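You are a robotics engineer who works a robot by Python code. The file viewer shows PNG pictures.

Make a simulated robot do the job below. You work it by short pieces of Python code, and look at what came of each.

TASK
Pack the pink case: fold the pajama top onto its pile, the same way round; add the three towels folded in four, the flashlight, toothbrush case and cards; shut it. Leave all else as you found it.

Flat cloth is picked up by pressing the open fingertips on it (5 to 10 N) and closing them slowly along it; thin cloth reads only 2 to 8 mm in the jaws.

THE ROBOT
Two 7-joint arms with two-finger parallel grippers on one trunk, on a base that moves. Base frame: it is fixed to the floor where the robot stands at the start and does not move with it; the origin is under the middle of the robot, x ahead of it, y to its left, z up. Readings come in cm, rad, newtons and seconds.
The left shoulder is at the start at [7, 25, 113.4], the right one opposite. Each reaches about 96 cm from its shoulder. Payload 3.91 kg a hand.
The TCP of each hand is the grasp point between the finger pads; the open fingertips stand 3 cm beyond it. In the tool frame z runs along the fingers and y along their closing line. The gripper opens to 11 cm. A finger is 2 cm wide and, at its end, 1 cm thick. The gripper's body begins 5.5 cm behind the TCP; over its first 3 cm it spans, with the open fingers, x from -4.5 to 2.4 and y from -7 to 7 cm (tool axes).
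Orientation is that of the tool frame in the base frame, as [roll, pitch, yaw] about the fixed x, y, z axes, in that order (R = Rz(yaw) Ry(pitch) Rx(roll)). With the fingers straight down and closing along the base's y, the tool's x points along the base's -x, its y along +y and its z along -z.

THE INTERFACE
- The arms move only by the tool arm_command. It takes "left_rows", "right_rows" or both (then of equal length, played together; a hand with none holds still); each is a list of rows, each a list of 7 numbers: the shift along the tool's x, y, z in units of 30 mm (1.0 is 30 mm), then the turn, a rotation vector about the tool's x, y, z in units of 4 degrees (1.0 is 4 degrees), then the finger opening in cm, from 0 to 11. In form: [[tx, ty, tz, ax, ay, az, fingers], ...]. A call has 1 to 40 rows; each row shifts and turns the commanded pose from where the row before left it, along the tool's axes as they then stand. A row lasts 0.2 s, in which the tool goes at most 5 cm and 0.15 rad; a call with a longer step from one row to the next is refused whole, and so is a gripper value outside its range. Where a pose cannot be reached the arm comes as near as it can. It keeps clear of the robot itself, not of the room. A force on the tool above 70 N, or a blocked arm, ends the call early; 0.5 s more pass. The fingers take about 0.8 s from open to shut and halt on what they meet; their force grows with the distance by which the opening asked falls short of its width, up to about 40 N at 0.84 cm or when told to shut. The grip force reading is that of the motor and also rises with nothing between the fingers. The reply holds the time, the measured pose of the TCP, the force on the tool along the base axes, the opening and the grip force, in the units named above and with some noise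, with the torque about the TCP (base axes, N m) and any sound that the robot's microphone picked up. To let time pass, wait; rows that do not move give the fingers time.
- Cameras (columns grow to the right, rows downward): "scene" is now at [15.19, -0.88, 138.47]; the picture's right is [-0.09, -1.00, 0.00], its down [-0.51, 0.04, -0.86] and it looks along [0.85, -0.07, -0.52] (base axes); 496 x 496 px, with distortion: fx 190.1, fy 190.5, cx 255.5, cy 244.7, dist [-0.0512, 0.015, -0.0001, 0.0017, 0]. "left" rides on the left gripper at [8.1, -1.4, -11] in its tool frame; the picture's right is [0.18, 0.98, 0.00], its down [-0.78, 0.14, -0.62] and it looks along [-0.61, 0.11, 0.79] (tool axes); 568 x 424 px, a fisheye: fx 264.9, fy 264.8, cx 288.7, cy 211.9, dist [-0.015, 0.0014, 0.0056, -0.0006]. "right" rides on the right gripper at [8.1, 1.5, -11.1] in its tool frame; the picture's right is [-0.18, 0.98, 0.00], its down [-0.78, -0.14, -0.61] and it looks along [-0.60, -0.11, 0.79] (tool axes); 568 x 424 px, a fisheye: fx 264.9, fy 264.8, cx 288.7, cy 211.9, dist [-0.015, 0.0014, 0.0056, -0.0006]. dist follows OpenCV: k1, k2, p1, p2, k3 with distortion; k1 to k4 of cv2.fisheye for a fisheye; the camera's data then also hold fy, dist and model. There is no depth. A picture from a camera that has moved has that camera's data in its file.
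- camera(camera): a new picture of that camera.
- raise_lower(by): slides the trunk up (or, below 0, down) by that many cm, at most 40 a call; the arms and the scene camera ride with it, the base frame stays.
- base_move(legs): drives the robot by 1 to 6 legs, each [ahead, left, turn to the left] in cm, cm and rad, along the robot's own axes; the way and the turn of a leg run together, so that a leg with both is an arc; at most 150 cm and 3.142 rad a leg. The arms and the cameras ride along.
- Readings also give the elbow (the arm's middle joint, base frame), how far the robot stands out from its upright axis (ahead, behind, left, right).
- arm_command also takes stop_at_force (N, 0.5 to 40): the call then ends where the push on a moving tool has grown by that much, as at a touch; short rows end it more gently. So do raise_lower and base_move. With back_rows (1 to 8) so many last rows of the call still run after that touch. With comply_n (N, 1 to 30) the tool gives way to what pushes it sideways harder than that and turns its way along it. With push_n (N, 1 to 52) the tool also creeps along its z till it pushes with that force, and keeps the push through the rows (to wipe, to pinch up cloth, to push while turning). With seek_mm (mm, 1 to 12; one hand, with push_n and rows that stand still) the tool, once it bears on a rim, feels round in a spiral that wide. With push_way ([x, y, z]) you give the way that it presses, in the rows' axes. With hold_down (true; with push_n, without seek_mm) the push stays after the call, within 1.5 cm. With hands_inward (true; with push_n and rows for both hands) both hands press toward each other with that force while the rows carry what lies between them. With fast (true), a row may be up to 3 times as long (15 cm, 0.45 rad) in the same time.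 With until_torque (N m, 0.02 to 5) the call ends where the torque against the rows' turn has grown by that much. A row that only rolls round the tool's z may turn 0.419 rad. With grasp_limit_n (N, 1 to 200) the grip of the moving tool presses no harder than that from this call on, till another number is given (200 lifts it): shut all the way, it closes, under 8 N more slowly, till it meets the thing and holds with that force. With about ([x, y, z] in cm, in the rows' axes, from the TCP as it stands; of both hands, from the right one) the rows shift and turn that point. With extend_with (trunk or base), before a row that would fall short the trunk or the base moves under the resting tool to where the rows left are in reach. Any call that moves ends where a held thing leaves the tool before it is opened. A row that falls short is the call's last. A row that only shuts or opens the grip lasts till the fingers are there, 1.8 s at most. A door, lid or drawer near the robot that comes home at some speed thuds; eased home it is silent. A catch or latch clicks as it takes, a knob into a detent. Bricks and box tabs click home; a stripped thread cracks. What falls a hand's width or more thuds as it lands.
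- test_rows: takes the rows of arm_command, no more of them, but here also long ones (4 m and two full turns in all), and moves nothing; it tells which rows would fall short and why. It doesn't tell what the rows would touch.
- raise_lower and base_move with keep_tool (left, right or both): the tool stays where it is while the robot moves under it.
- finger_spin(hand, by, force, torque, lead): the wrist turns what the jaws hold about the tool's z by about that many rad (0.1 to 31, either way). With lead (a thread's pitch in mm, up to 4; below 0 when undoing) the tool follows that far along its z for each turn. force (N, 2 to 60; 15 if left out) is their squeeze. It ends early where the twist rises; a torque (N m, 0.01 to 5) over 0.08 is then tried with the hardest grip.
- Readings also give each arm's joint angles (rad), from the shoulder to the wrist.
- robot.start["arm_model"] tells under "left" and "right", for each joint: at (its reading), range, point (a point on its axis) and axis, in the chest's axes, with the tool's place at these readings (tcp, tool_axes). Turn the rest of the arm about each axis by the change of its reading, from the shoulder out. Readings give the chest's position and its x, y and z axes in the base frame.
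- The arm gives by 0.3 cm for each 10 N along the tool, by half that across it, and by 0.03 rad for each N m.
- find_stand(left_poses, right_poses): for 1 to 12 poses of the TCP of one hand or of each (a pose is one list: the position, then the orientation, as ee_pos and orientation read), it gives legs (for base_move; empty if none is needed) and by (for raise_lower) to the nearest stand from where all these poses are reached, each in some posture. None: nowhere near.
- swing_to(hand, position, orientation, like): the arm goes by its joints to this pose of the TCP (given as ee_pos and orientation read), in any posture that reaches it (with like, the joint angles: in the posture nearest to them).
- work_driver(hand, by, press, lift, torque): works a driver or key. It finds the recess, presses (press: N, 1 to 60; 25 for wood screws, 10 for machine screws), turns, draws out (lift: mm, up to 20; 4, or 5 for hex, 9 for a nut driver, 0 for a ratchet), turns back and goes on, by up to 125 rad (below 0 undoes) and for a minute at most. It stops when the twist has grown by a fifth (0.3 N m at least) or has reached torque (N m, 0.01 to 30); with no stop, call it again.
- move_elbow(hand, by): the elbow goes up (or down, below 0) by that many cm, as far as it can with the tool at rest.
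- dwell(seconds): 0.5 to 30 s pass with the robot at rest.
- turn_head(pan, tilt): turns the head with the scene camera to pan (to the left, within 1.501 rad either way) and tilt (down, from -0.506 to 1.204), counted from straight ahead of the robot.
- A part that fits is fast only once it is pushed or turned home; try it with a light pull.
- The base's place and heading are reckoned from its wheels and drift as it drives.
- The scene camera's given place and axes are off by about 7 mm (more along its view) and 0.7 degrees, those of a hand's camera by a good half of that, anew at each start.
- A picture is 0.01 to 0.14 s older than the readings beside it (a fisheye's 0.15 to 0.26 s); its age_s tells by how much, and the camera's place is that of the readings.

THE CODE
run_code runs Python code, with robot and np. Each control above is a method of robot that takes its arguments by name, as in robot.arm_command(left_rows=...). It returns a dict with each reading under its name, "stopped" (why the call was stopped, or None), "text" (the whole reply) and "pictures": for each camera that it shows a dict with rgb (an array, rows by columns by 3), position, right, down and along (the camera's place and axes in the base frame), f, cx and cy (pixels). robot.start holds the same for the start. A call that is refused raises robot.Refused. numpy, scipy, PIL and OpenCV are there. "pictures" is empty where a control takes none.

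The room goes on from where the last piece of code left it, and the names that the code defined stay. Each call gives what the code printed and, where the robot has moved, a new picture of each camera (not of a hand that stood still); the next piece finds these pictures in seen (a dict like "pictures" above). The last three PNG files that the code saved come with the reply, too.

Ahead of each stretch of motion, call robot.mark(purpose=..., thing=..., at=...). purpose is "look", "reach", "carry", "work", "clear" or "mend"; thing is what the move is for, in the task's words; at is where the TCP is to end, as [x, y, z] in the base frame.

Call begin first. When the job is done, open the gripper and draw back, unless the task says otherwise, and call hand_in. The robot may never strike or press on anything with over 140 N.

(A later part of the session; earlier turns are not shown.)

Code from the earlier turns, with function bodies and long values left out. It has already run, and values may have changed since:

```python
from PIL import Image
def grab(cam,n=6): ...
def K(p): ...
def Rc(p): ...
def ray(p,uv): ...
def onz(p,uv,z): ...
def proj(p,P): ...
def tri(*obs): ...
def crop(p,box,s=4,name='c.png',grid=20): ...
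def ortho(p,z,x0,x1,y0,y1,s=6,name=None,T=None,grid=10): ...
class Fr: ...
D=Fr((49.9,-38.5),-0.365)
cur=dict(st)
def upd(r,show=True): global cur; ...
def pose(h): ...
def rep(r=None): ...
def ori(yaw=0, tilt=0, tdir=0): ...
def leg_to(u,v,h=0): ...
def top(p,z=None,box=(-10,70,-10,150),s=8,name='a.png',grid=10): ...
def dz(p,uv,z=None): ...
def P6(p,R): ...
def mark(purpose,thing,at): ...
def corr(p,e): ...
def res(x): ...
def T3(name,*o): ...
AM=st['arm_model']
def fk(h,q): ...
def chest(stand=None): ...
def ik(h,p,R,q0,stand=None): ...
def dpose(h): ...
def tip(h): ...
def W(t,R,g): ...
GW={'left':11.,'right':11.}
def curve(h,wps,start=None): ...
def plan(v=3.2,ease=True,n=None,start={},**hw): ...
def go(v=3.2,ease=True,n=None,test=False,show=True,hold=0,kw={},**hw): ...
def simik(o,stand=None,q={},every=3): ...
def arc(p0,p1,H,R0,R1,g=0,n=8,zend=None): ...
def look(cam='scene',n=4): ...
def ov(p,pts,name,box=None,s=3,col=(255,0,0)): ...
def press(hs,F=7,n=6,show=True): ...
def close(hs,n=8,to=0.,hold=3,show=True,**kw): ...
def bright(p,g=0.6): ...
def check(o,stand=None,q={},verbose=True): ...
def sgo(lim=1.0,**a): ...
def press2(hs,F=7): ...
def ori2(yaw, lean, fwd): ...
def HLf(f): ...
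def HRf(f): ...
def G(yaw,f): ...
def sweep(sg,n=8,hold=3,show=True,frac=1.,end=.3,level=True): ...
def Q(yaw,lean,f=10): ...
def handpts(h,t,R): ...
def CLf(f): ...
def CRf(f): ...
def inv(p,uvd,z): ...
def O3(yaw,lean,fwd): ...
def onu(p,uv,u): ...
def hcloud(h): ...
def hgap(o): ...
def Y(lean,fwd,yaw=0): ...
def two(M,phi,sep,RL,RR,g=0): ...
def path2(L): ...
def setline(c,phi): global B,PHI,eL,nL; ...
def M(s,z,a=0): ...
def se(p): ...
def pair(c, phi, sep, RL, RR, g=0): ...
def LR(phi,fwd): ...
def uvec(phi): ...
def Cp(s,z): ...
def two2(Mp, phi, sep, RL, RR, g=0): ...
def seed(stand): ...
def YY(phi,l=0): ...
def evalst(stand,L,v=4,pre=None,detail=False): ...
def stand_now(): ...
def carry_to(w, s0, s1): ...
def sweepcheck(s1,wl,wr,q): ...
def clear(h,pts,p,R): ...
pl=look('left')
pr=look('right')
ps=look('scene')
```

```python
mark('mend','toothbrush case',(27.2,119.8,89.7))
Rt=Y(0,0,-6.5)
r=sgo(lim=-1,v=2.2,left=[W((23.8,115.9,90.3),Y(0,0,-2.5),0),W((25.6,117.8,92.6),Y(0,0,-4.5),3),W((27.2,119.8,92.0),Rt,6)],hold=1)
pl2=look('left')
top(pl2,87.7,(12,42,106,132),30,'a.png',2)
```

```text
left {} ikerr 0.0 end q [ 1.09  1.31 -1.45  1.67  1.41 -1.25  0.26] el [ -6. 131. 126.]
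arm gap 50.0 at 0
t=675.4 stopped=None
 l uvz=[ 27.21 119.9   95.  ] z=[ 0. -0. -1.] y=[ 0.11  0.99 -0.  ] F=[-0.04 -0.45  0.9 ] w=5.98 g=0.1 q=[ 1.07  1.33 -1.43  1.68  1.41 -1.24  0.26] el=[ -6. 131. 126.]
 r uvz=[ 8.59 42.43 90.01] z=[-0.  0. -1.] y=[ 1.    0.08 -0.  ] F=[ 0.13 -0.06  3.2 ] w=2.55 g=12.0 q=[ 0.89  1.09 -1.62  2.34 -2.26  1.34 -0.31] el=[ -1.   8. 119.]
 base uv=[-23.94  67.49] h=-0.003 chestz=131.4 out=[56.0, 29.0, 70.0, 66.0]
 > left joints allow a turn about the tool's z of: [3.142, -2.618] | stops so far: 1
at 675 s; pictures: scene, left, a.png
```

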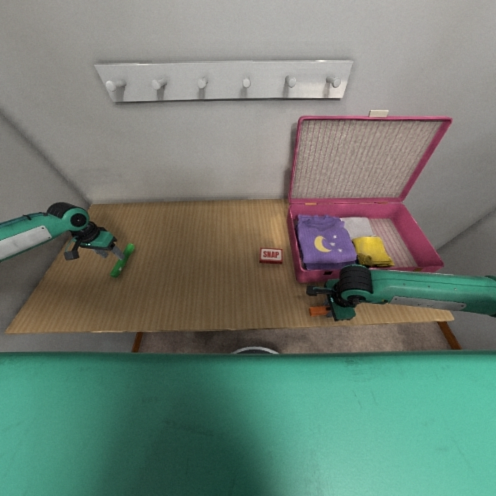

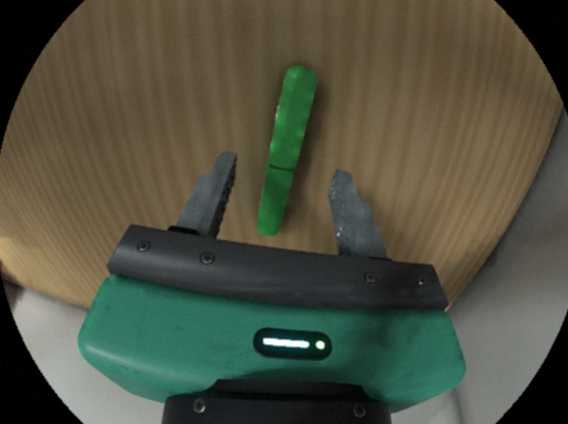

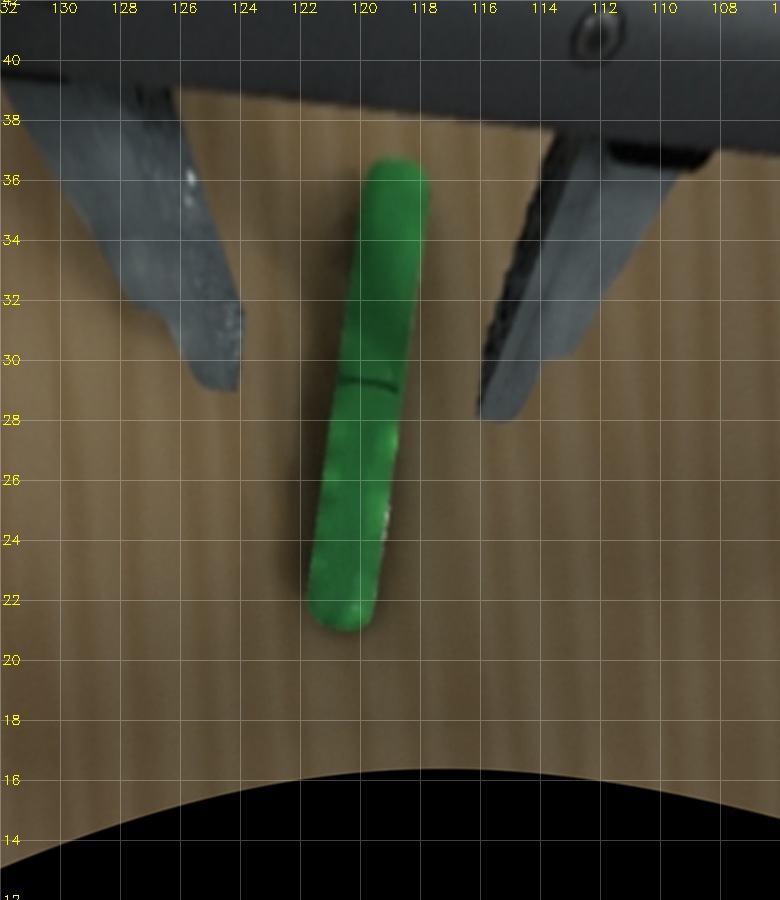

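```python
Rt=Y(0,0,-7.3)
r=sgo(lim=-1,v=1.6,left=[W((27.2,119.85,86.7),Rt,4.2)],show=False)
r=close(['left'],n=7,to=1.4,hold=2,grasp_limit_n=12)
```

```text
left {} ikerr 0.0 end q [ 1.01  1.26 -1.47  1.6   1.38 -1.15  0.24] el [ -5. 130. 124.]
arm gap 50.0 at 6
t=679.5 stopped=None
 l uvz=[ 27.22 119.8   89.69] z=[-0.  0. -1.] y=[0.13 0.99 0.  ] F=[-0.04 -0.45  0.9 ] w=2.14 g=10.3 q=[ 1.03  1.27 -1.49  1.61  1.39 -1.15  0.24] el=[ -5. 130. 125.]
 r uvz=[ 8.58 42.43 90.01] z=[-0.  0. -1.] y=[ 1.    0.08 -0.  ] F=[-0.11  1.13  3.  ] w=2.55 g=12.2 q=[ 0.89  1.09 -1.62  2.34 -2.26  1.34 -0.31] el=[ -1.   8. 119.]
 base uv=[-23.94  67.49] h=-0.003 chestz=131.4 out=[56.0, 29.0, 70.0, 66.0]
 > left joints allow a turn about the tool's z of: [3.142, -2.793] | stops so far: 1
at 680 s; pictures: scene, left
```

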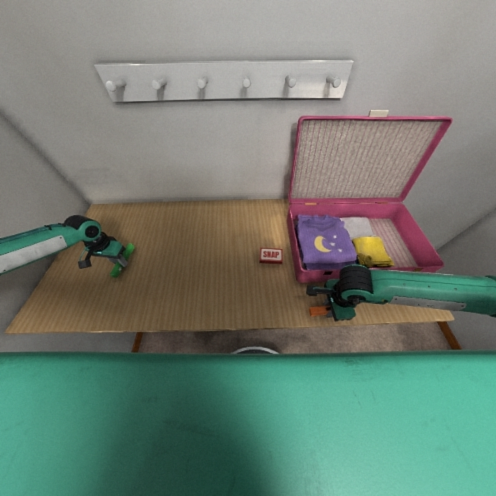

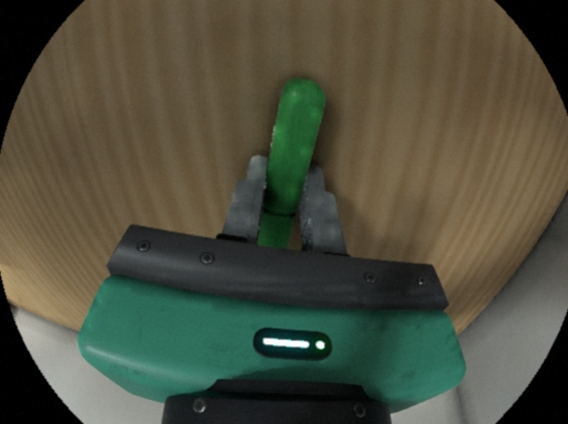

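```python
print(stand_now())
```

```text
(np.float64(-23.937965884787197), np.float64(67.49144234122402), -0.0030000000000000027, 131.45)
at 680 s; pictures: none, as the robot has not moved
```

```python
np.set_printoptions(precision=2,suppress=True)
print(np.array(AM['right']['range']).T, np.array(AM['left']['range']).T)
S0=stand_now()
def chain(h,S,ws,st,q):
    o=plan(3.2,True,None,{h:st},**{h:ws}); qq=np.array(q); mv=[]; em=0
    for p,R in zip(o[h]['P'],o[h]['R']):
        qq,e,pts=ik(h,p,R,qq,S); mv.append(pts[3]); em=max(em,e)
    mv=np.array(mv); print(h,'end q',qq,'err %.1f'%em,'el',mv[-1].round(0),'elv range',mv[:,1].min().round(0),mv[:,1].max().round(0)); return qq
for S1 in [(-22,30,0,131.45),(-22,26,0,131.45)]:
    print(S1)
    wr=carry_to(W(tip('right'),dpose('right')[1],0),S0,S1); wl=carry_to(W(tip('left'),dpose('left')[1],0),S0,S1)
    for tgt,yaw in[((41,6.8),-90),((29.5,6.8),-90),((41,6.8),90)]:
        st=wr; a=wr[0]+[0,0,3+14]
        try:
            chain('right',S1,[W(a,O3(yaw*.2,0,0),0),W((tgt[0],tgt[1],102),O3(yaw,0,0),0),W((tgt[0],tgt[1],87.7),O3(yaw,0,0),0)],st,cur['right_joint angles'])
        except Exception as e: print(e)
    for tgt in[(39.5,12),(29,12),(44,8.7),(28.5,8.7)]:
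        chain('left',S1,[W(wl[0]+[0,0,17],Y(0,0),0),W((tgt[0],tgt[1],102),Y(0,0),0),W((tgt[0],tgt[1],87.5),Y(0,0),0)],wl,cur['left_joint angles'])
```

```text
[[-1.15 -0.4  -2.57  0.03 -2.86 -2.01 -3.  ]
 [ 2.97  2.57  2.57  2.51  2.86  2.01  3.  ]] [[-1.15 -0.4  -2.57  0.03 -2.86 -2.01 -3.  ]
 [ 2.97  2.57  2.57  2.51  2.86  2.01  3.  ]]
(-22, 30, 0, 131.45)
right end q [ 1.39  0.64 -1.88  1.45 -1.67  1.14  0.86] err 1.7 el [ 18. -17. 125.] elv range -31.0 -17.0
right end q [ 1.42  0.8  -1.98  1.85 -1.83  1.12  1.13] err 1.7 el [ 14. -22. 126.] elv range -31.0 -22.0
right end q [ 1.42  0.63 -1.93  1.46 -1.65  1.12 -2.28] err 1.7 el [ 18. -17. 126.] elv range -31.0 -17.0
left end q [ 1.18 -0.26 -1.57  0.77  1.24 -1.38  1.06] err 0.0 el [ 20.  43. 117.] elv range 43.0 94.0
left end q [ 1.15 -0.14 -1.63  1.22  1.18 -1.43  1.4 ] err 0.0 el [ 21.  48. 115.] elv range 48.0 94.0
left end q [ 1.21 -0.39 -1.57  0.49  1.28 -1.28  0.91] err 1.9 el [ 19.  38. 119.] elv range 38.0 94.0
left end q [ 1.15 -0.22 -1.64  1.12  1.19 -1.42  1.39] err 0.0 el [ 20.  44. 116.] elv range 44.0 94.0
(-22, 26, 0, 131.45)
right end q [ 1.39  0.57 -1.88  1.44 -1.68  1.15  0.92] err 1.7 el [ 19. -19. 125.] elv range -35.0 -19.0
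right end q [ 1.41  0.71 -1.97  1.84 -1.84  1.13  1.21] err 1.7 el [ 16. -24. 126.] elv range -35.0 -24.0
right end q [ 1.42  0.56 -1.92  1.45 -1.65  1.13 -2.22] err 1.7 el [ 19. -19. 126.] elv range -35.0 -19.0
left end q [ 1.18 -0.14 -1.57  0.93  1.23 -1.39  1.1 ] err 0.0 el [ 21.  43. 117.] elv range 43.0 90.0
left end q [ 1.14 -0.03 -1.62  1.34  1.17 -1.44  1.41] err 0.0 el [ 21.  48. 115.] elv range 48.0 90.0
left end q [ 1.2  -0.37 -1.54  0.45  1.27 -1.34  0.86] err 0.0 el [ 19.  35. 119.] elv range 35.0 90.0
left end q [ 1.15 -0.11 -1.63  1.26  1.17 -1.44  1.41] err 0.0 el [ 21.  45. 115.] elv range 45.0 90.0
at 680 s; pictures: none, as the robot has not moved
```

```python
S1=(-22,28,0,131.45)
wr1=W((40.5,7.6,103.5),O3(90,0,0),0); wl1=W((27,58,104),Y(0,0),1.4)
wr0=carry_to(wr1,S1,S0); wl0=carry_to(wl1,S1,S0)
print(wr0[0],wl0[0],GW)
gr=GW['right']; gl=GW['left']
wr0=(wr0[0],wr0[1],gr)
RW=[W((8.8,42.5,92),O3(4.2,0,0),gr),W((11.5,43,101),O3(14,0,0),gr),W((22,45,104),O3(50,0,0),gr),wr0]
LW=[W((27.2,119.6,91),Y(0,0,-7.3),gl),W((27,115,98),Y(0,0,-5),gl),W((26,106,103),Y(0,0,-2),gl),wl0]
o=plan(3.2,True,None,left=LW,right=RW); m,g,out=check(o); hgap(o)
print(robot.test_rows(**{h+'_rows':o[h]['rows'] for h in o})['text'],len(o['left']['rows']))
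q={h:out[h][-1][0] for h in out}
print(sweepcheck(S1,wl0,wr0,q))
```

```text
[ 38.5  46.9 106.5] [ 25.15  97.34 107.  ] {'left': 1.4, 'right': 0.0}
left {} ikerr 0.0 end q [ 1.28  1.08 -1.37  2.07  1.42 -1.58  0.98] el [  3. 127. 126.]
right {} ikerr 0.0 end q [ 1.37  0.69 -1.45  1.62 -1.72  1.58 -2.22] el [ 15.  19. 126.]
arm gap 50.0 at 19
hand gap min 36.0 at 19; end 36.0
every row is in reach 19
drive {'rightlid': (8.2, np.float64(1.0))}
8.2
at 680 s; pictures: scene
```

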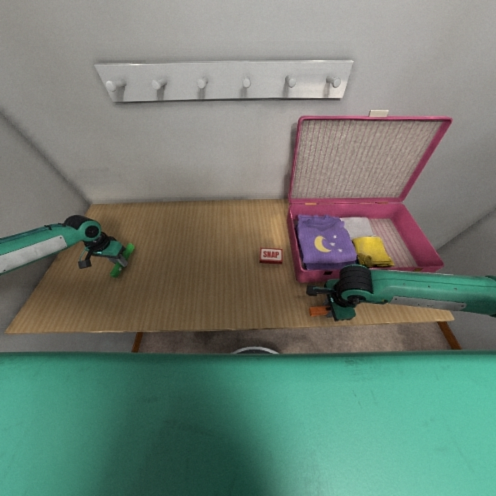

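```python
mark('carry','flashlight',(41.5,7.2,90.7))
r=sgo(left=LW,right=RW,show=True)
assert not r['stopped'] and cur['left_opening']>1.8 if 'left_opening' in cur else True
print([k for k in cur if 'open' in k or 'grip' in k])
```

```text
left {} ikerr 0.0 end q [ 1.28  1.08 -1.37  2.07  1.42 -1.58  0.98] el [  3. 127. 126.]
right {} ikerr 0.0 end q [ 1.37  0.69 -1.45  1.62 -1.72  1.58 -2.22] el [ 15.  19. 126.]
arm gap 50.0 at 19
t=683.9 stopped=None
 l uvz=[ 25.12  97.26 107.06] z=[-0.  0. -1.] y=[0.01 1.   0.  ] F=[-0.43 -0.27  0.5 ] w=2.14 g=10.4 q=[ 1.28  1.09 -1.38  2.09  1.42 -1.58  0.98] el=[  3. 127. 126.]
 r uvz=[ 38.5   46.68 106.47] z=[-0. -0. -1.] y=[ 0.01  1.   -0.  ] F=[-0.32 -0.01 -1.5 ] w=2.55 g=11.8 q=[ 1.38  0.7  -1.45  1.64 -1.72  1.58 -2.2 ] el=[ 14.  18. 126.]
 base uv=[-23.94  67.49] h=-0.003 chestz=131.5 out=[68.0, 29.0, 67.0, 57.0]
 > left joints allow a turn about the tool's z of: [3.84, -1.92] | right joints allow a turn about the tool's z of: [5.236, -0.698] | stops so far: 1
['left_gripper_width', 'left_grip_force', 'right_gripper_width', 'right_grip_force']
at 684 s; pictures: scene, right, left
```

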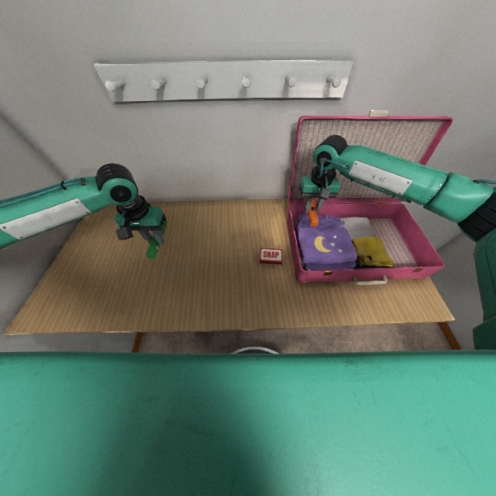

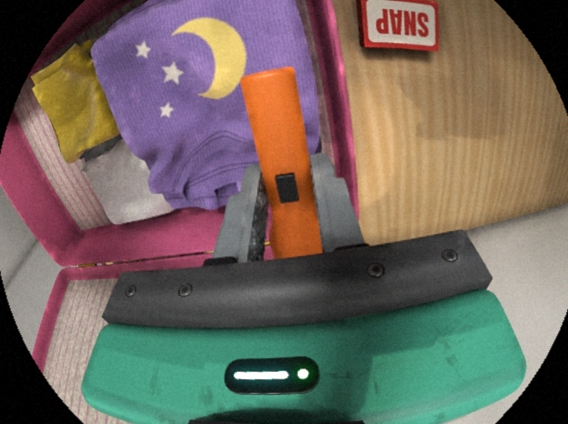

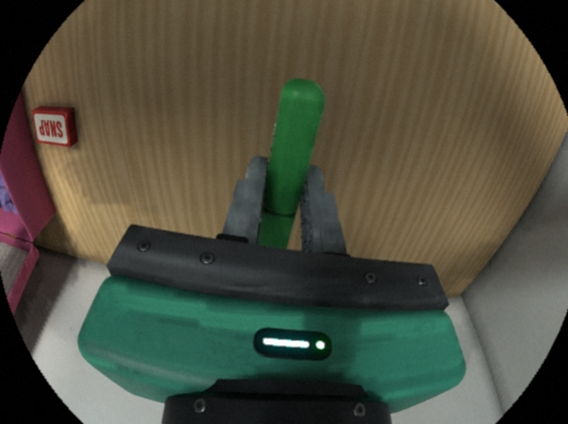

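```python
prA=look('right'); psA=look('scene')
r=upd(robot.base_move(legs=[leg_to(-22,28)]),True)
prB=look('right'); plB=look('left'); psB=look('scene')
top(prB,87.0,(14,56,-4,36),20,'a.png',2)
top(plB,88.5,(14,46,44,72),26,'b.png',2)
crop(psB,(130,90,380,310),4,'c.png',20)
```

```text
t=686.8 stopped=None
 l uvz=[ 27.29  57.59 107.06] z=[-0.  0. -1.] y=[0.01 1.   0.  ] F=[-0.17 -0.39  0.4 ] w=2.14 g=10.2 q=[ 1.28  1.09 -1.38  2.09  1.42 -1.58  0.98] el=[  5.  87. 126.]
 r uvz=[ 40.47   6.9  106.4 ] z=[-0. -0. -1.] y=[ 0.01  1.   -0.  ] F=[-0.12 -0.26 -1.4 ] w=2.55 g=12.5 q=[ 1.38  0.7  -1.46  1.64 -1.72  1.58 -2.2 ] el=[ 16. -22. 126.]
 base uv=[-21.78  28.41] h=-0.008 chestz=131.5 out=[68.0, 29.0, 67.0, 57.0]
 > stops so far: 1
at 687 s; pictures: scene, right, left, a.png, b.png, c.png
```

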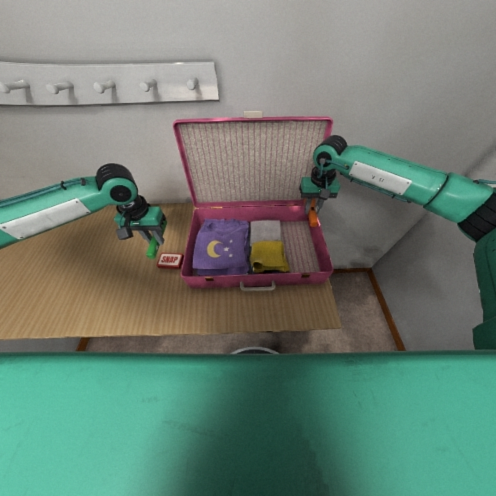

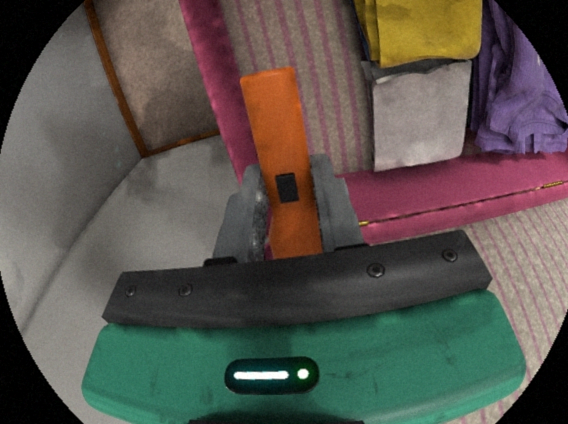

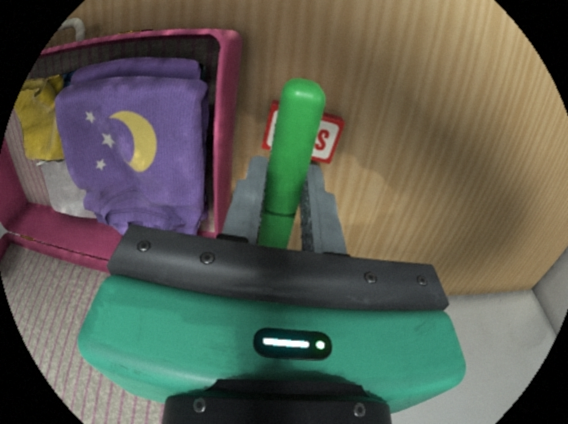

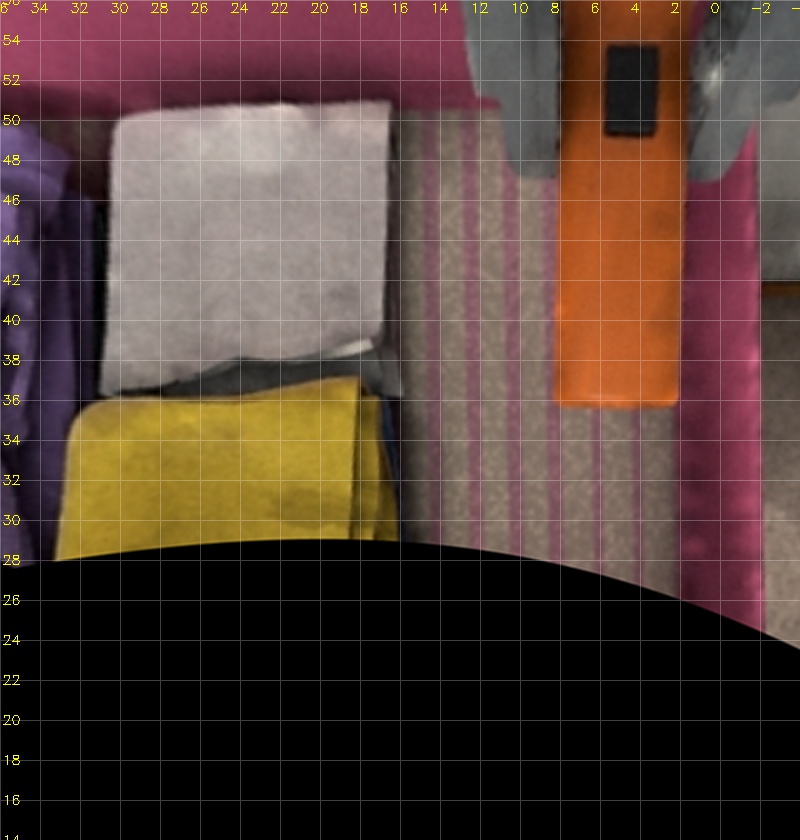

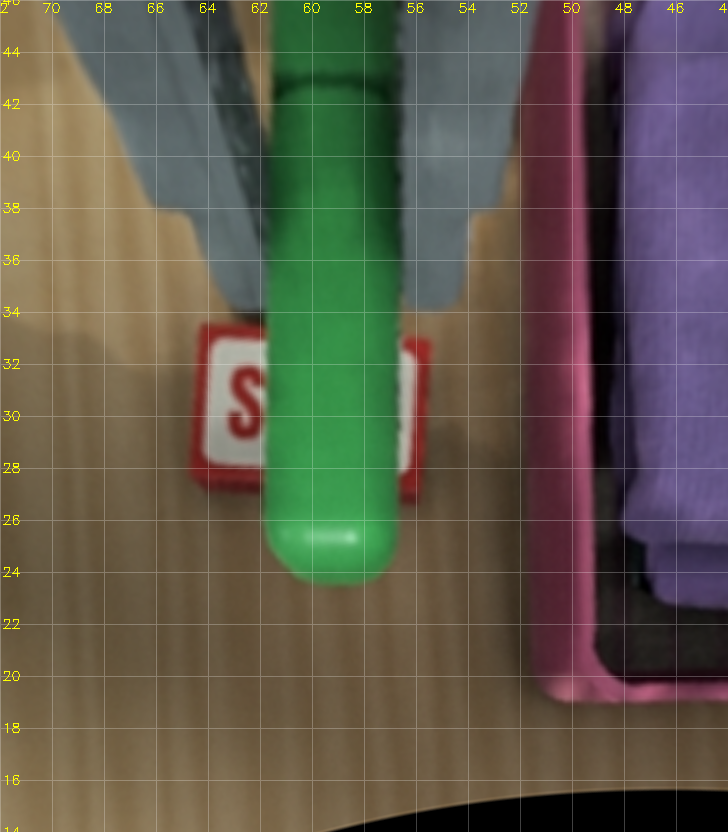

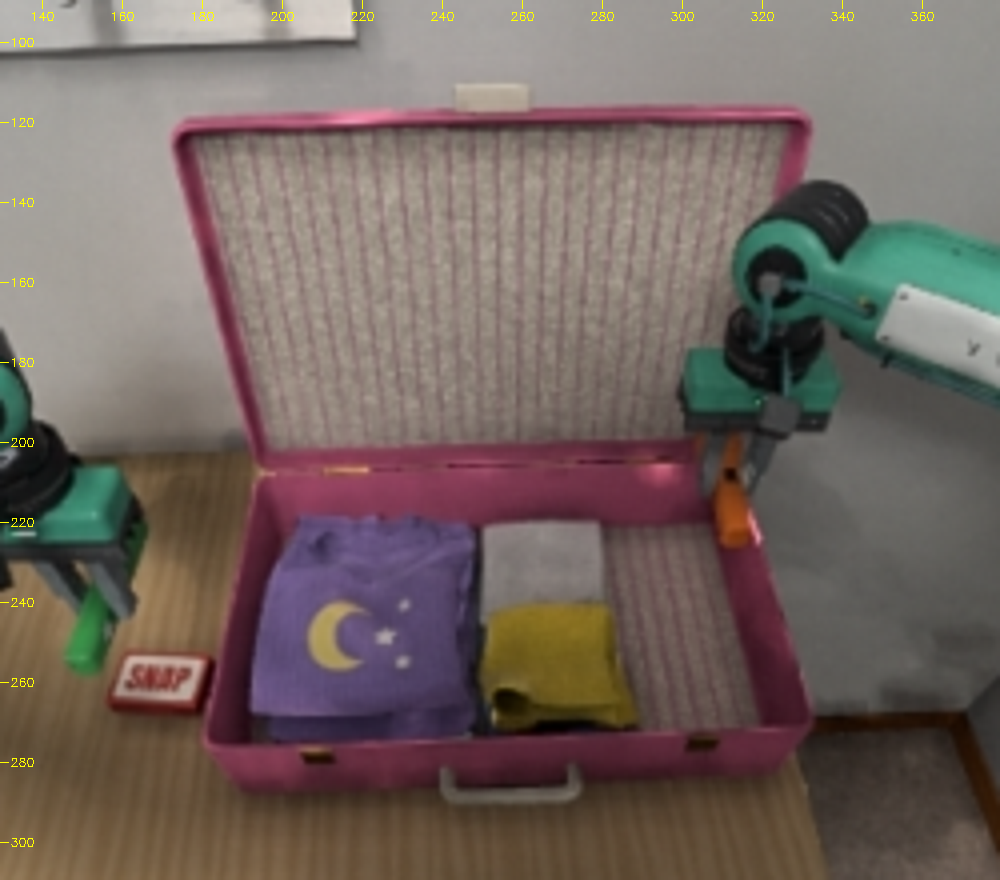

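```python
Rf=Y(-7,0,0)
mark('carry','flashlight',(42,7.2,90.6))
print(np.round(Y(0,0)-O3(90,0,0),2).max())
r=sgo(lim=-0.5,v=2.6,right=[W((41.6,7.1,96),Y(-4,0),0),W((42,6.8,88.9),Rf,0)],show=False)
r=sgo(lim=-1.5,v=0.4,ease=False,right=[W((42,6.8,87.2),Rf,0)],kw=dict(stop_at_force=3))
```

```text
0.0
right {'rim': (0.4, 8), 'lid': (2.6, 8)} ikerr 0.0 end q [ 1.23  0.57 -1.59  1.42 -1.91  1.43 -2.24] el [ 18. -17. 120.]
arm gap 50.0 at 0
right {'rim': (-1.3, 5), 'lid': (2.2, 5)} ikerr 0.0 end q [ 1.21  0.56 -1.59  1.4  -1.92  1.4  -2.25] el [ 18. -17. 119.]
arm gap 50.0 at 0
t=691.0 stopped=stopped in row 5 (right hand): the force on the tool changed by as much as was asked; the commanded pose now lies on the row's line, as far along as the tool got
 l uvz=[ 27.28  57.67 107.02] z=[-0.  0. -1.] y=[0.01 1.   0.  ] F=[-0.14 -0.48  0.5 ] w=2.14 g=10.5 q=[ 1.28  1.09 -1.38  2.09  1.42 -1.58  0.98] el=[  5.  87. 126.]
 r uvz=[41.95  7.2  90.81] z=[ 0.   -0.13 -0.99] y=[ 0.    0.99 -0.13] F=[-0.07  0.19 -0.8 ] w=2.55 g=11.8 q=[ 1.22  0.57 -1.59  1.43 -1.93  1.42 -2.23] el=[ 18. -17. 120.]
 base uv=[-21.78  28.41] h=-0.008 chestz=131.5 out=[69.0, 29.0, 67.0, 52.0]
 > right joints allow a turn about the tool's z of: [5.76, -0.698] | stops so far: 1 | stopped in row 5 (right hand): the force on the tool changed by as much as was asked; the commanded pose now lies on the row's line, as far along as the tool got
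at 691 s; pictures: scene, right
```

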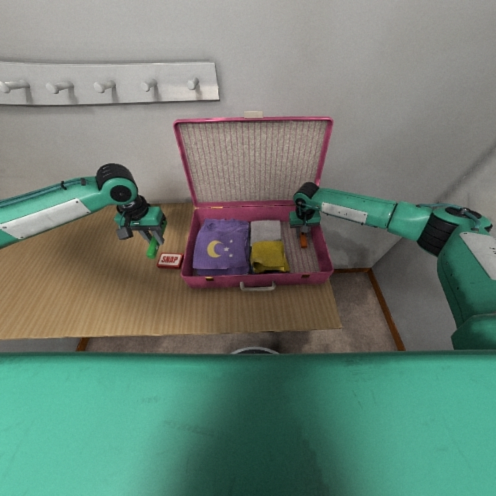

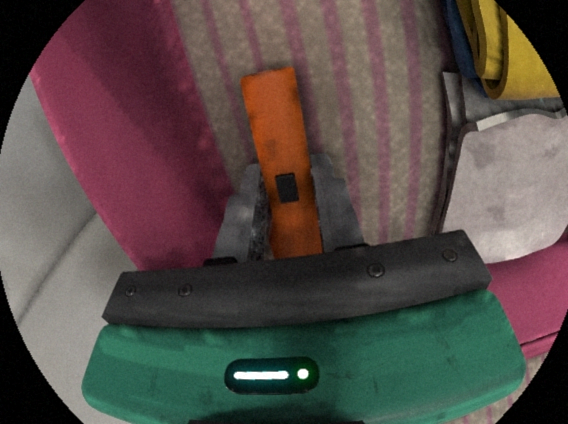

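```python
psC=look('scene',6)
crop(psA,(355,100,405,130),18,'a.png',5)
crop(psC,(228,100,278,130),18,'b.png',5)
crop(psA,(285,105,465,215),5.5,'c.png',10)
```

```text
at 691 s; pictures: a.png, b.png, c.png
```

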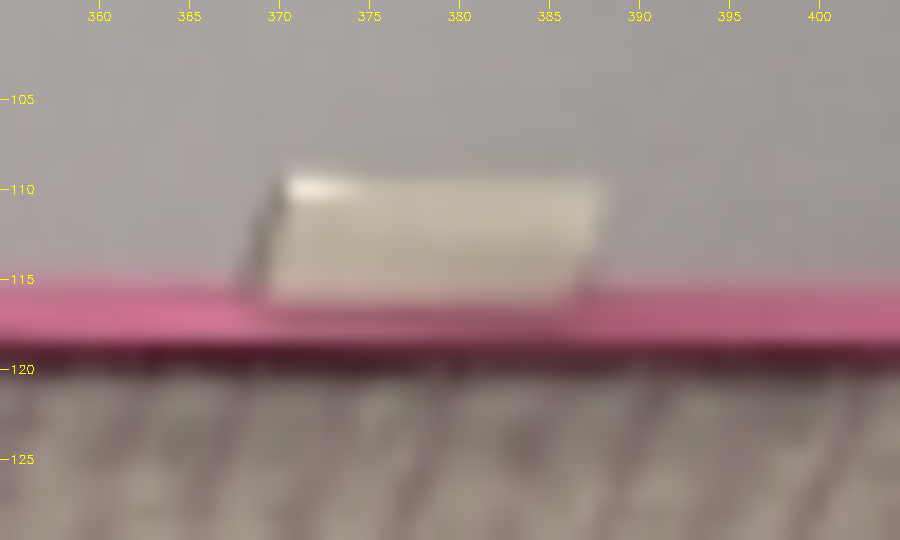

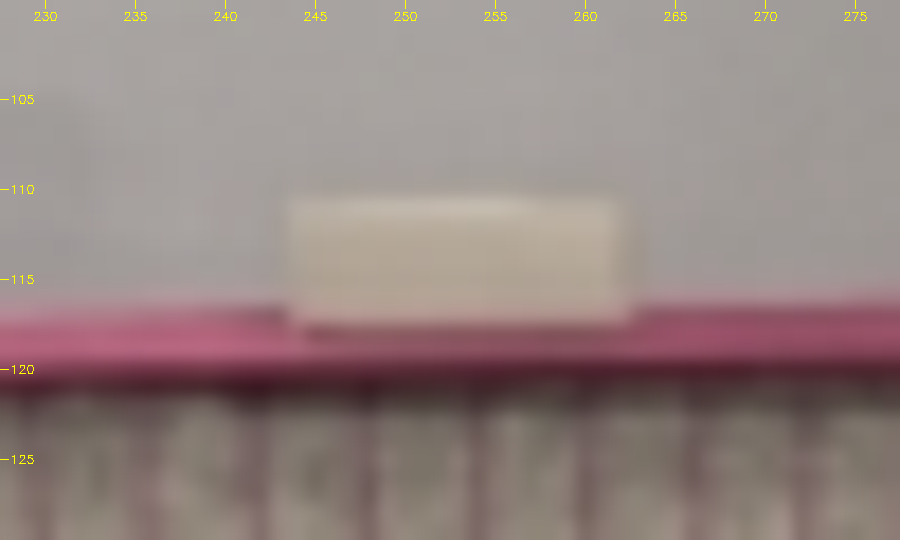

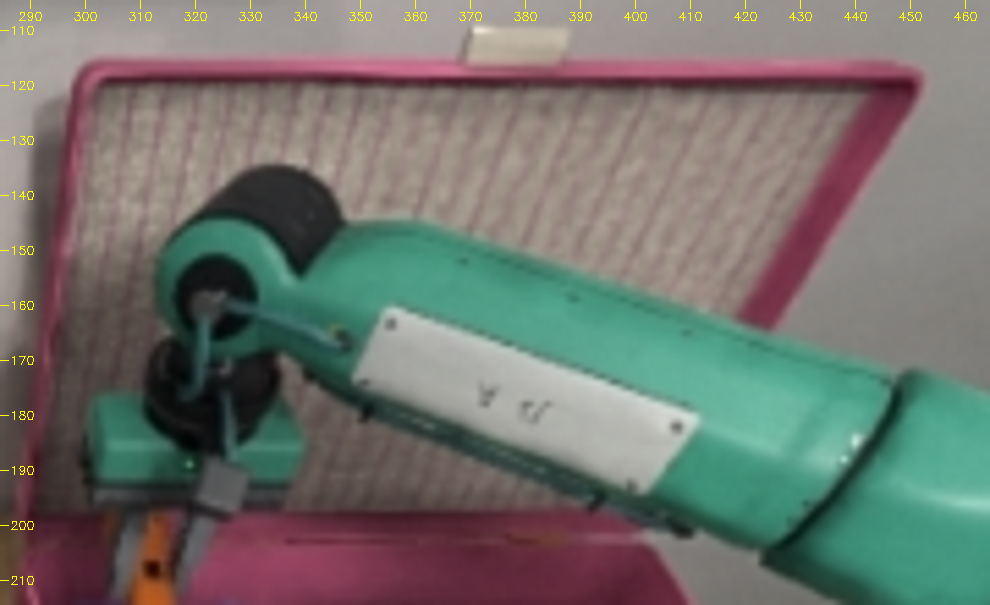

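```python
T3('tab TL',(psA,(370.4,109.3)),(psC,(243.4,110.4)))
T3('tab TR',(psA,(388.3,109.4)),(psC,(262.5,110.4)))
T3('tab BL',(psA,(369.3,116.4)),(psC,(243.6,117.6)))
T3('tab BR',(psA,(386.9,116.4)),(psC,(262.8,117.5)))
T3('lid TL',(psA,(298,118.5)),(psB,(173.2,121.5)))
T3('lid TR',(psA,(452,118.5)),(psB,(331.8,119)))
T3('hinge L',(psA,(310.5,203.8)),(psB,(216,207)))
print(dz(psB,(216,207),96),dz(psB,(181.5,274.5),96),dz(psB,(332,270),96),dz(psB,(257,273),96),dz(psB,(257,204.8),96))
print(dz(prB,(400,218),96),dz(prB,(364,224),96),dz(prB,(553,185),96))
```

```text
tab TL [ 57.34  29.96 129.44] [0.01, 0.01]
tab TR [ 57.41  24.18 129.45] [0.05, 0.05]
tab BL [ 56.26  29.93 127.85] [0.01, 0.01]
tab BR [ 56.55  24.06 127.81] [0.04, 0.04]
lid TL [ 57.72  52.22 126.42] [0.08, 0.08]
lid TR [ 56.32   2.56 127.59] [0.01, 0.01]
hinge L [49.99 42.5  96.6 ] [0.14, 0.14]
[50.82 42.69 96.  ] [19.7  50.85 96.  ] [20.68  1.07 96.  ] [19.99 26.09 96.  ] [51.89 25.41 96.  ]
[51.83 17.16 96.  ] [51.84 12.97 96.  ] [51.11 43.33 96.  ]
at 691 s; pictures: none, as the robot has not moved
```

```python
print('right wall',dz(psB,(371,267),7),dz(psB,(404,345),7),dz(psB,(366,271),0),dz(psB,(398,348),0))
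print('desk right end',dz(psB,(340,327)),dz(psB,(330,280)))
S1=stand_now()
H=np.array([51.7,96.]); P0=np.array([58.2,129.])
def lidpt(th,P0=P0,H=H):
    c,s=np.cos(np.radians(th)),np.sin(np.radians(th)); d=P0-H
    return H+np.array([c*d[0]-s*d[1],s*d[0]+c*d[1]])
for f0,f1 in[(25,25),(25,45),(35,35)]:
    q=np.array(cur['right_joint angles']); print(f0,f1)
    st=dpose('right')+(0,)
    o=plan(3.2,True,None,right=[W((40,6,104),Y(0,0),0),W((36,-8,118),Y(0,10),0),W((45,20,135),Y(0,f0),0),W((58.5,26.5,128.2),Y(0,f0),0)])
    for p,R in zip(o['right']['P'],o['right']['R']): q,e,pts=ik('right',p,R,q)
    for th in np.linspace(0,99,12):
        P=lidpt(th); R=Y(0,f0+(f1-f0)*th/99); t=np.array([P[0],26.5,P[1]])+0.9*R[:,2]
        q,e,pts=ik('right',t-3*R[:,2],R,q)
        if int(round(th))%27==0 or th>95: print(int(th),t,q,'e %.1f'%e,'el',pts[3].round(0),'wr',pts[5].round(0))
```

```text
right wall [ 68.41 -76.07   7.  ] [  6.62 -77.56   7.  ] [ 68.12 -74.9    0.  ] [  5.53 -77.26   0.  ]
desk right end [ 4.63 -1.06 86.3 ] [21.44 -1.66 86.3 ]
25 25
0 [ 58.58  26.5  128.18] [ 1.75  0.1  -1.4   0.95 -1.86  1.53 -2.32] e 0.0 el [ 24.   1. 139.] wr [ 49.  27. 148.]
27 [ 42.89  26.5  127.54] [ 1.74  0.32 -1.37  1.61 -1.82  1.69 -1.89] e 0.0 el [ 23.  -8. 138.] wr [ 34.  27. 147.]
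54 [ 29.2   26.5  119.84] [ 1.65  0.38 -1.42  2.07 -1.85  1.74 -1.5 ] e 0.0 el [ 23. -10. 135.] wr [ 20.  27. 140.]
81 [ 20.5   26.5  106.77] [ 1.46  0.34 -1.63  2.29 -2.12  1.73 -1.22] e 0.0 el [ 23.  -9. 127.] wr [ 11.  27. 127.]
99 [18.47 26.5  96.44] [ 1.3   0.32 -1.83  2.25 -2.39  1.65 -1.16] e 0.0 el [ 22.  -8. 121.] wr [  9.  27. 116.]
25 45
0 [ 58.58  26.5  128.18] [ 1.75  0.1  -1.4   0.95 -1.86  1.53 -2.32] e 0.0 el [ 24.   1. 139.] wr [ 49.  27. 148.]
27 [ 42.97  26.5  127.58] [ 1.74  0.34 -1.39  1.68 -1.9   1.66 -1.85] e 0.0 el [ 23.  -9. 138.] wr [ 32.  27. 147.]
54 [ 29.35  26.5  119.93] [ 1.66  0.37 -1.47  2.17 -2.05  1.76 -1.42] e 0.0 el [ 23. -10. 135.] wr [ 16.  27. 138.]
81 [ 20.72  26.5  106.91] [ 1.46  0.27 -1.77  2.38 -2.44  1.86 -1.09] e 0.0 el [ 24.  -6. 127.] wr [  6.  27. 123.]
99 [18.73 26.5  96.62] [ 1.31  0.21 -2.04  2.3  -2.75  1.84 -0.97] e 0.0 el [ 23.  -4. 120.] wr [  3.  27. 112.]
35 35
0 [ 58.72  26.5  128.26] [ 1.72  0.18 -1.41  1.14 -2.01  1.45 -2.19] e 0.0 el [ 24.  -2. 138.] wr [ 46.  27. 146.]
27 [ 43.03  26.5  127.62] [ 1.73  0.35 -1.39  1.73 -1.99  1.65 -1.82] e 0.0 el [ 23.  -9. 138.] wr [ 30.  27. 146.]
54 [ 29.34  26.5  119.92] [ 1.64  0.37 -1.45  2.16 -2.04  1.77 -1.44] e 0.0 el [ 23. -10. 134.] wr [ 17.  27. 138.]
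81 [ 20.64  26.5  106.85] [ 1.44  0.3  -1.69  2.35 -2.32  1.82 -1.15] e 0.0 el [ 23.  -7. 126.] wr [  8.  27. 125.]
99 [18.61 26.5  96.52] [ 1.29  0.28 -1.91  2.29 -2.59  1.75 -1.07] e 0.0 el [ 22.  -6. 120.] wr [  6.  27. 115.]
at 691 s; pictures: none, as the robot has not moved
```

```python
mark('clear','flashlight',(34,-9,119))
r=close(['right'],n=3,to=4.3,hold=1,show=False)
r=sgo(lim=-1.5,v=2.6,right=[W((41.9,7.3,92.5),Y(-7,0),4.3),W((41.3,7.3,100),Y(-4,2),4.3)],show=False)
gl=GW['left']
RW=[W((39,1,108),Y(0,8),5),W((35,-8,114),Y(0,15),6),W((34,-9,116),Y(0,18),6)]
LW=[W((31,47,104),Y(0,0),gl),W((38,22,103),Y(0,0),gl),W((40,12.3,97),Y(0,0),gl)]
o=plan(3.2,True,None,left=LW,right=RW); m,g,out=check(o); hg=hgap(o)
prC=look('right'); top(prC,88.5,(22,56,-4,26),26,'a.png',2)
if m>1 and g>14 and hg>4:
    mark('carry','toothbrush case',(40,12.3,90.4))
    r=sgo(left=LW,right=RW)
    plC=look('left'); top(plC,88,(22,56,-4,26),26,'b.png',2)
```

```text
right {'rim': (-0.7, 0), 'lid': (2.4, 0)} ikerr 0.0 end q [ 1.35  0.65 -1.5   1.6  -1.81  1.55 -2.2 ] el [ 17. -20. 125.]
arm gap 50.0 at 7
left {'lid': (7.0, 18)} ikerr 0.0 end q [ 1.31 -0.14 -1.5   1.01  1.29 -1.52  1.15] el [ 23.  45. 121.]
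right {'lid': (6.7, 0)} ikerr 0.0 end q [ 1.5   1.22 -1.33  2.03 -1.74  1.51 -2.35] el [  0. -34. 131.]
arm gap 22.4 at 18
hand gap min 9.9 at 18; end 9.9
left {'lid': (7.0, 18)} ikerr 0.0 end q [ 1.31 -0.14 -1.5   1.01  1.29 -1.52  1.15] el [ 23.  45. 121.]
right {'lid': (6.7, 0)} ikerr 0.0 end q [ 1.5   1.22 -1.33  2.03 -1.74  1.51 -2.35] el [  0. -34. 131.]
arm gap 22.4 at 18
t=698.8 stopped=None
 l uvz=[ 39.98  12.32 100.07] z=[-0.  0. -1.] y=[0. 1. 0.] F=[-0.27 -0.42  0.5 ] w=2.14 g=10.0 q=[ 1.3  -0.13 -1.48  1.04  1.27 -1.54  1.16] el=[ 23.  46. 121.]
 r uvz=[ 33.05  -9.04 118.71] z=[ 0.31  0.   -0.95] y=[-0.  1.  0.] F=[-0.06 -0.13 -0.7 ] w=5.96 g=0.0 q=[ 1.48  1.22 -1.31  2.05 -1.75  1.52 -2.34] el=[  0. -34. 131.]
 base uv=[-21.78  28.41] h=-0.008 chestz=131.5 out=[67.0, 29.0, 31.0, 70.0]
 > left joints allow a turn about the tool's z of: [4.189, -1.92] | right joints allow a turn about the tool's z of: [5.236, -0.524] | stops so far: 1
at 699 s; pictures: scene, right, left, a.png, b.png
```

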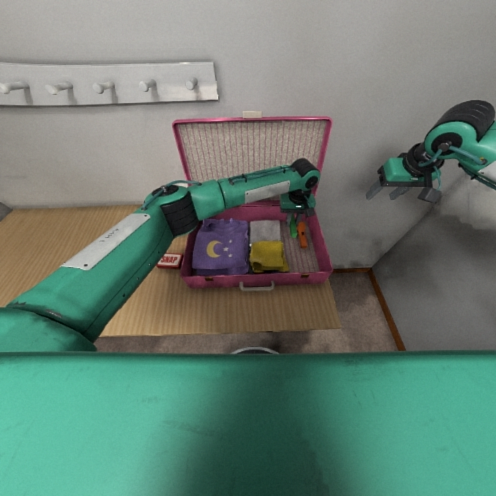

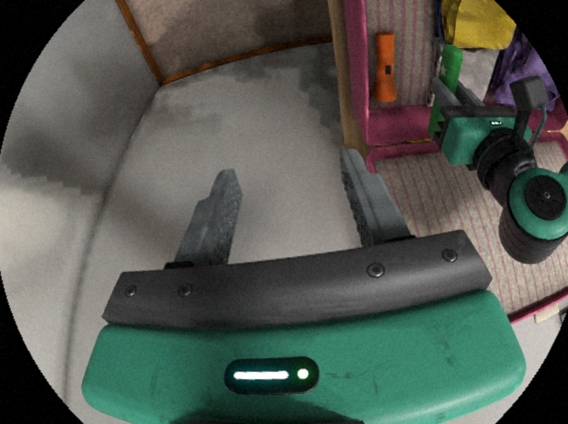

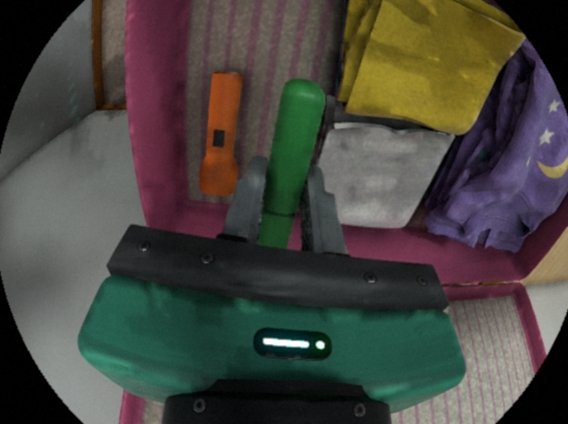

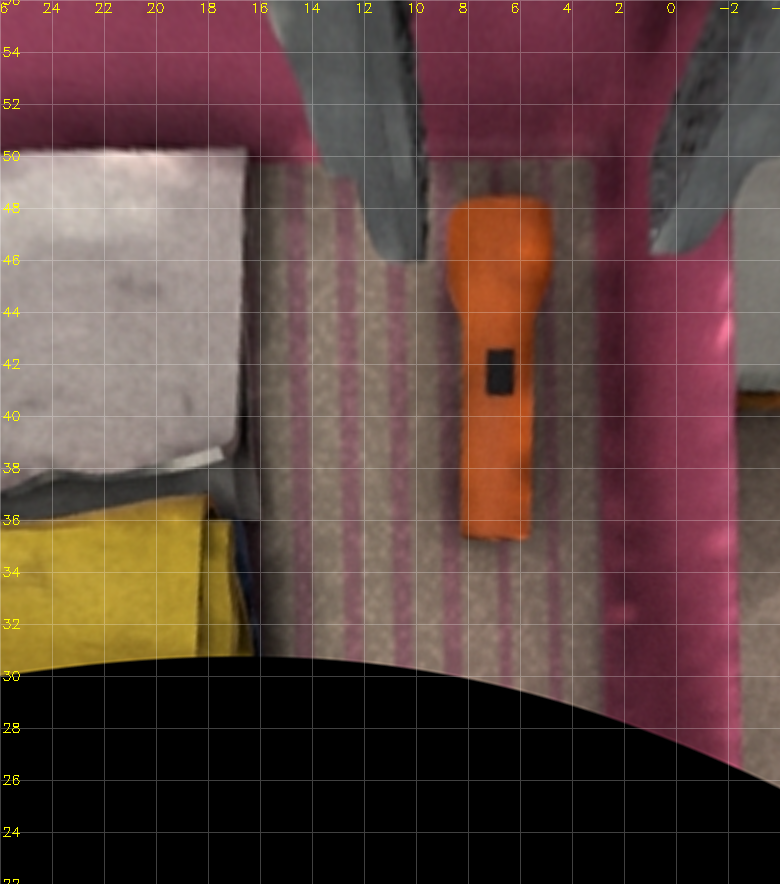

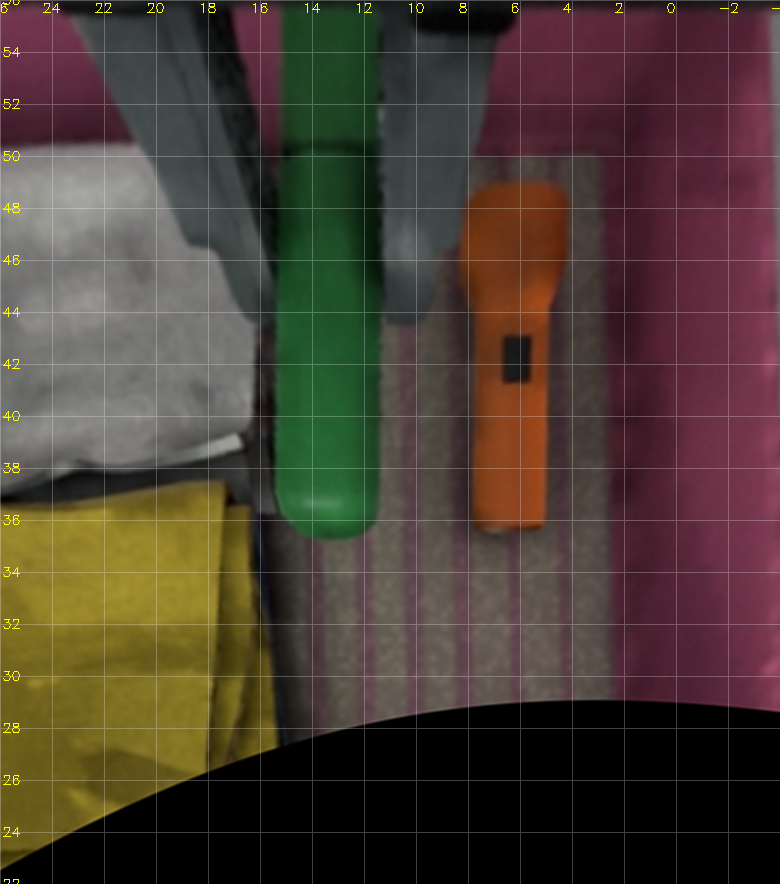

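```python
mark('carry','toothbrush case',(39.8,11.8,90.4))
r=sgo(lim=-1.5,v=2.4,left=[W((39.8,11.8,88.6),Y(0,0),gl)],show=False)
r=sgo(lim=-2,v=0.4,ease=False,left=[W((39.8,11.8,86.9),Y(0,0),gl)],kw=dict(stop_at_force=3))
```

```text
left {'rim': (1.1, 6), 'lid': (5.0, 6)} ikerr 0.0 end q [ 1.19 -0.18 -1.54  0.89  1.22 -1.41  1.1 ] el [ 22.  43. 117.]
arm gap 22.4 at 1
left {'rim': (-0.6, 5), 'lid': (4.5, 5)} ikerr 0.0 end q [ 1.17 -0.19 -1.55  0.85  1.21 -1.39  1.08] el [ 21.  43. 116.]
arm gap 23.6 at 0
t=702.2 stopped=stopped in row 5 (left hand): the force on the tool changed by as much as was asked; the commanded pose now lies on the row's line, as far along as the tool got
 l uvz=[39.86 11.74 90.39] z=[-0.  0. -1.] y=[-0.  1.  0.] F=[ 0.09 -0.5   1.2 ] w=2.14 g=10.8 q=[ 1.18 -0.18 -1.54  0.89  1.2  -1.4   1.1 ] el=[ 21.  44. 116.]
 r uvz=[ 33.05  -9.05 118.7 ] z=[ 0.31  0.   -0.95] y=[-0.  1.  0.] F=[-0.3  -0.33 -0.3 ] w=5.96 g=0.1 q=[ 1.48  1.22 -1.31  2.05 -1.75  1.52 -2.34] el=[  0. -34. 131.]
 base uv=[-21.78  28.41] h=-0.008 chestz=131.4 out=[67.0, 29.0, 32.0, 70.0]
 > left joints allow a turn about the tool's z of: [4.014, -1.92] | stops so far: 1 | stopped in row 5 (left hand): the force on the tool changed by as much as was asked; the commanded pose now lies on the row's line, as far along as the tool got
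at 702 s; pictures: scene, left
```

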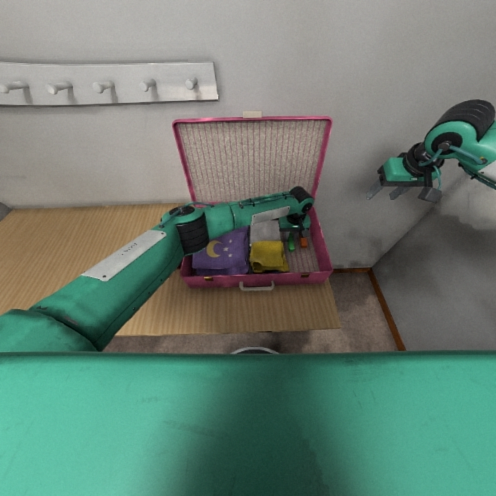

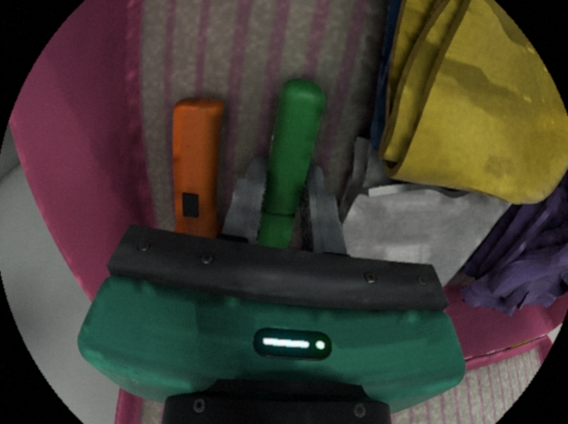

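```python
mark('clear','toothbrush case',(39.8,11.8,101))
r=close(['left'],n=3,to=3.5,hold=1,show=False)
LW=[W((39.8,11.8,92),Y(0,0),3.5),W((39,14,100.5),O3(94,0,0),3.8),W((34,36,103),O3(135,0,0),6.5),W((30.6,57,101),O3(172,0,0),8.6),W((30.2,60,94),O3(176,0,0),8.6)]
mark('reach','cards',(30.2,60,90))
r=sgo(lim=-1.5,left=LW,hold=1)
plD=look('left'); top(plD,88.5,(18,44,46,72),30,'a.png',2)
psD=look('scene'); crop(psD,(170,190,350,300),5.5,'b.png',10)
```

```text
left {'rim': (-0.2, 0), 'lid': (4.7, 0)} ikerr 0.0 end q [ 1.01  1.04 -1.29  1.9   1.25 -1.47  2.34] el [  4.  86. 120.]
arm gap 22.3 at 3
t=709.0 stopped=None
 l uvz=[30.27 60.06 96.87] z=[ 0. -0. -1.] y=[-1.    0.08 -0.  ] F=[-0.17 -0.39  0.8 ] w=8.69 g=0.0 q=[ 1.01  1.04 -1.28  1.91  1.24 -1.47  2.34] el=[  4.  86. 120.]
 r uvz=[ 33.05  -8.95 118.76] z=[ 0.31  0.   -0.95] y=[-0.  1.  0.] F=[-0.08 -0.35 -0.4 ] w=5.96 g=0.1 q=[ 1.48  1.23 -1.31  2.04 -1.75  1.52 -2.34] el=[  0. -34. 131.]
 base uv=[-21.78  28.41] h=-0.008 chestz=131.4 out=[58.0, 29.0, 67.0, 70.0]
 > left joints allow a turn about the tool's z of: [5.411, -0.698] | stops so far: 1
at 709 s; pictures: scene, left, a.png, b.png
```

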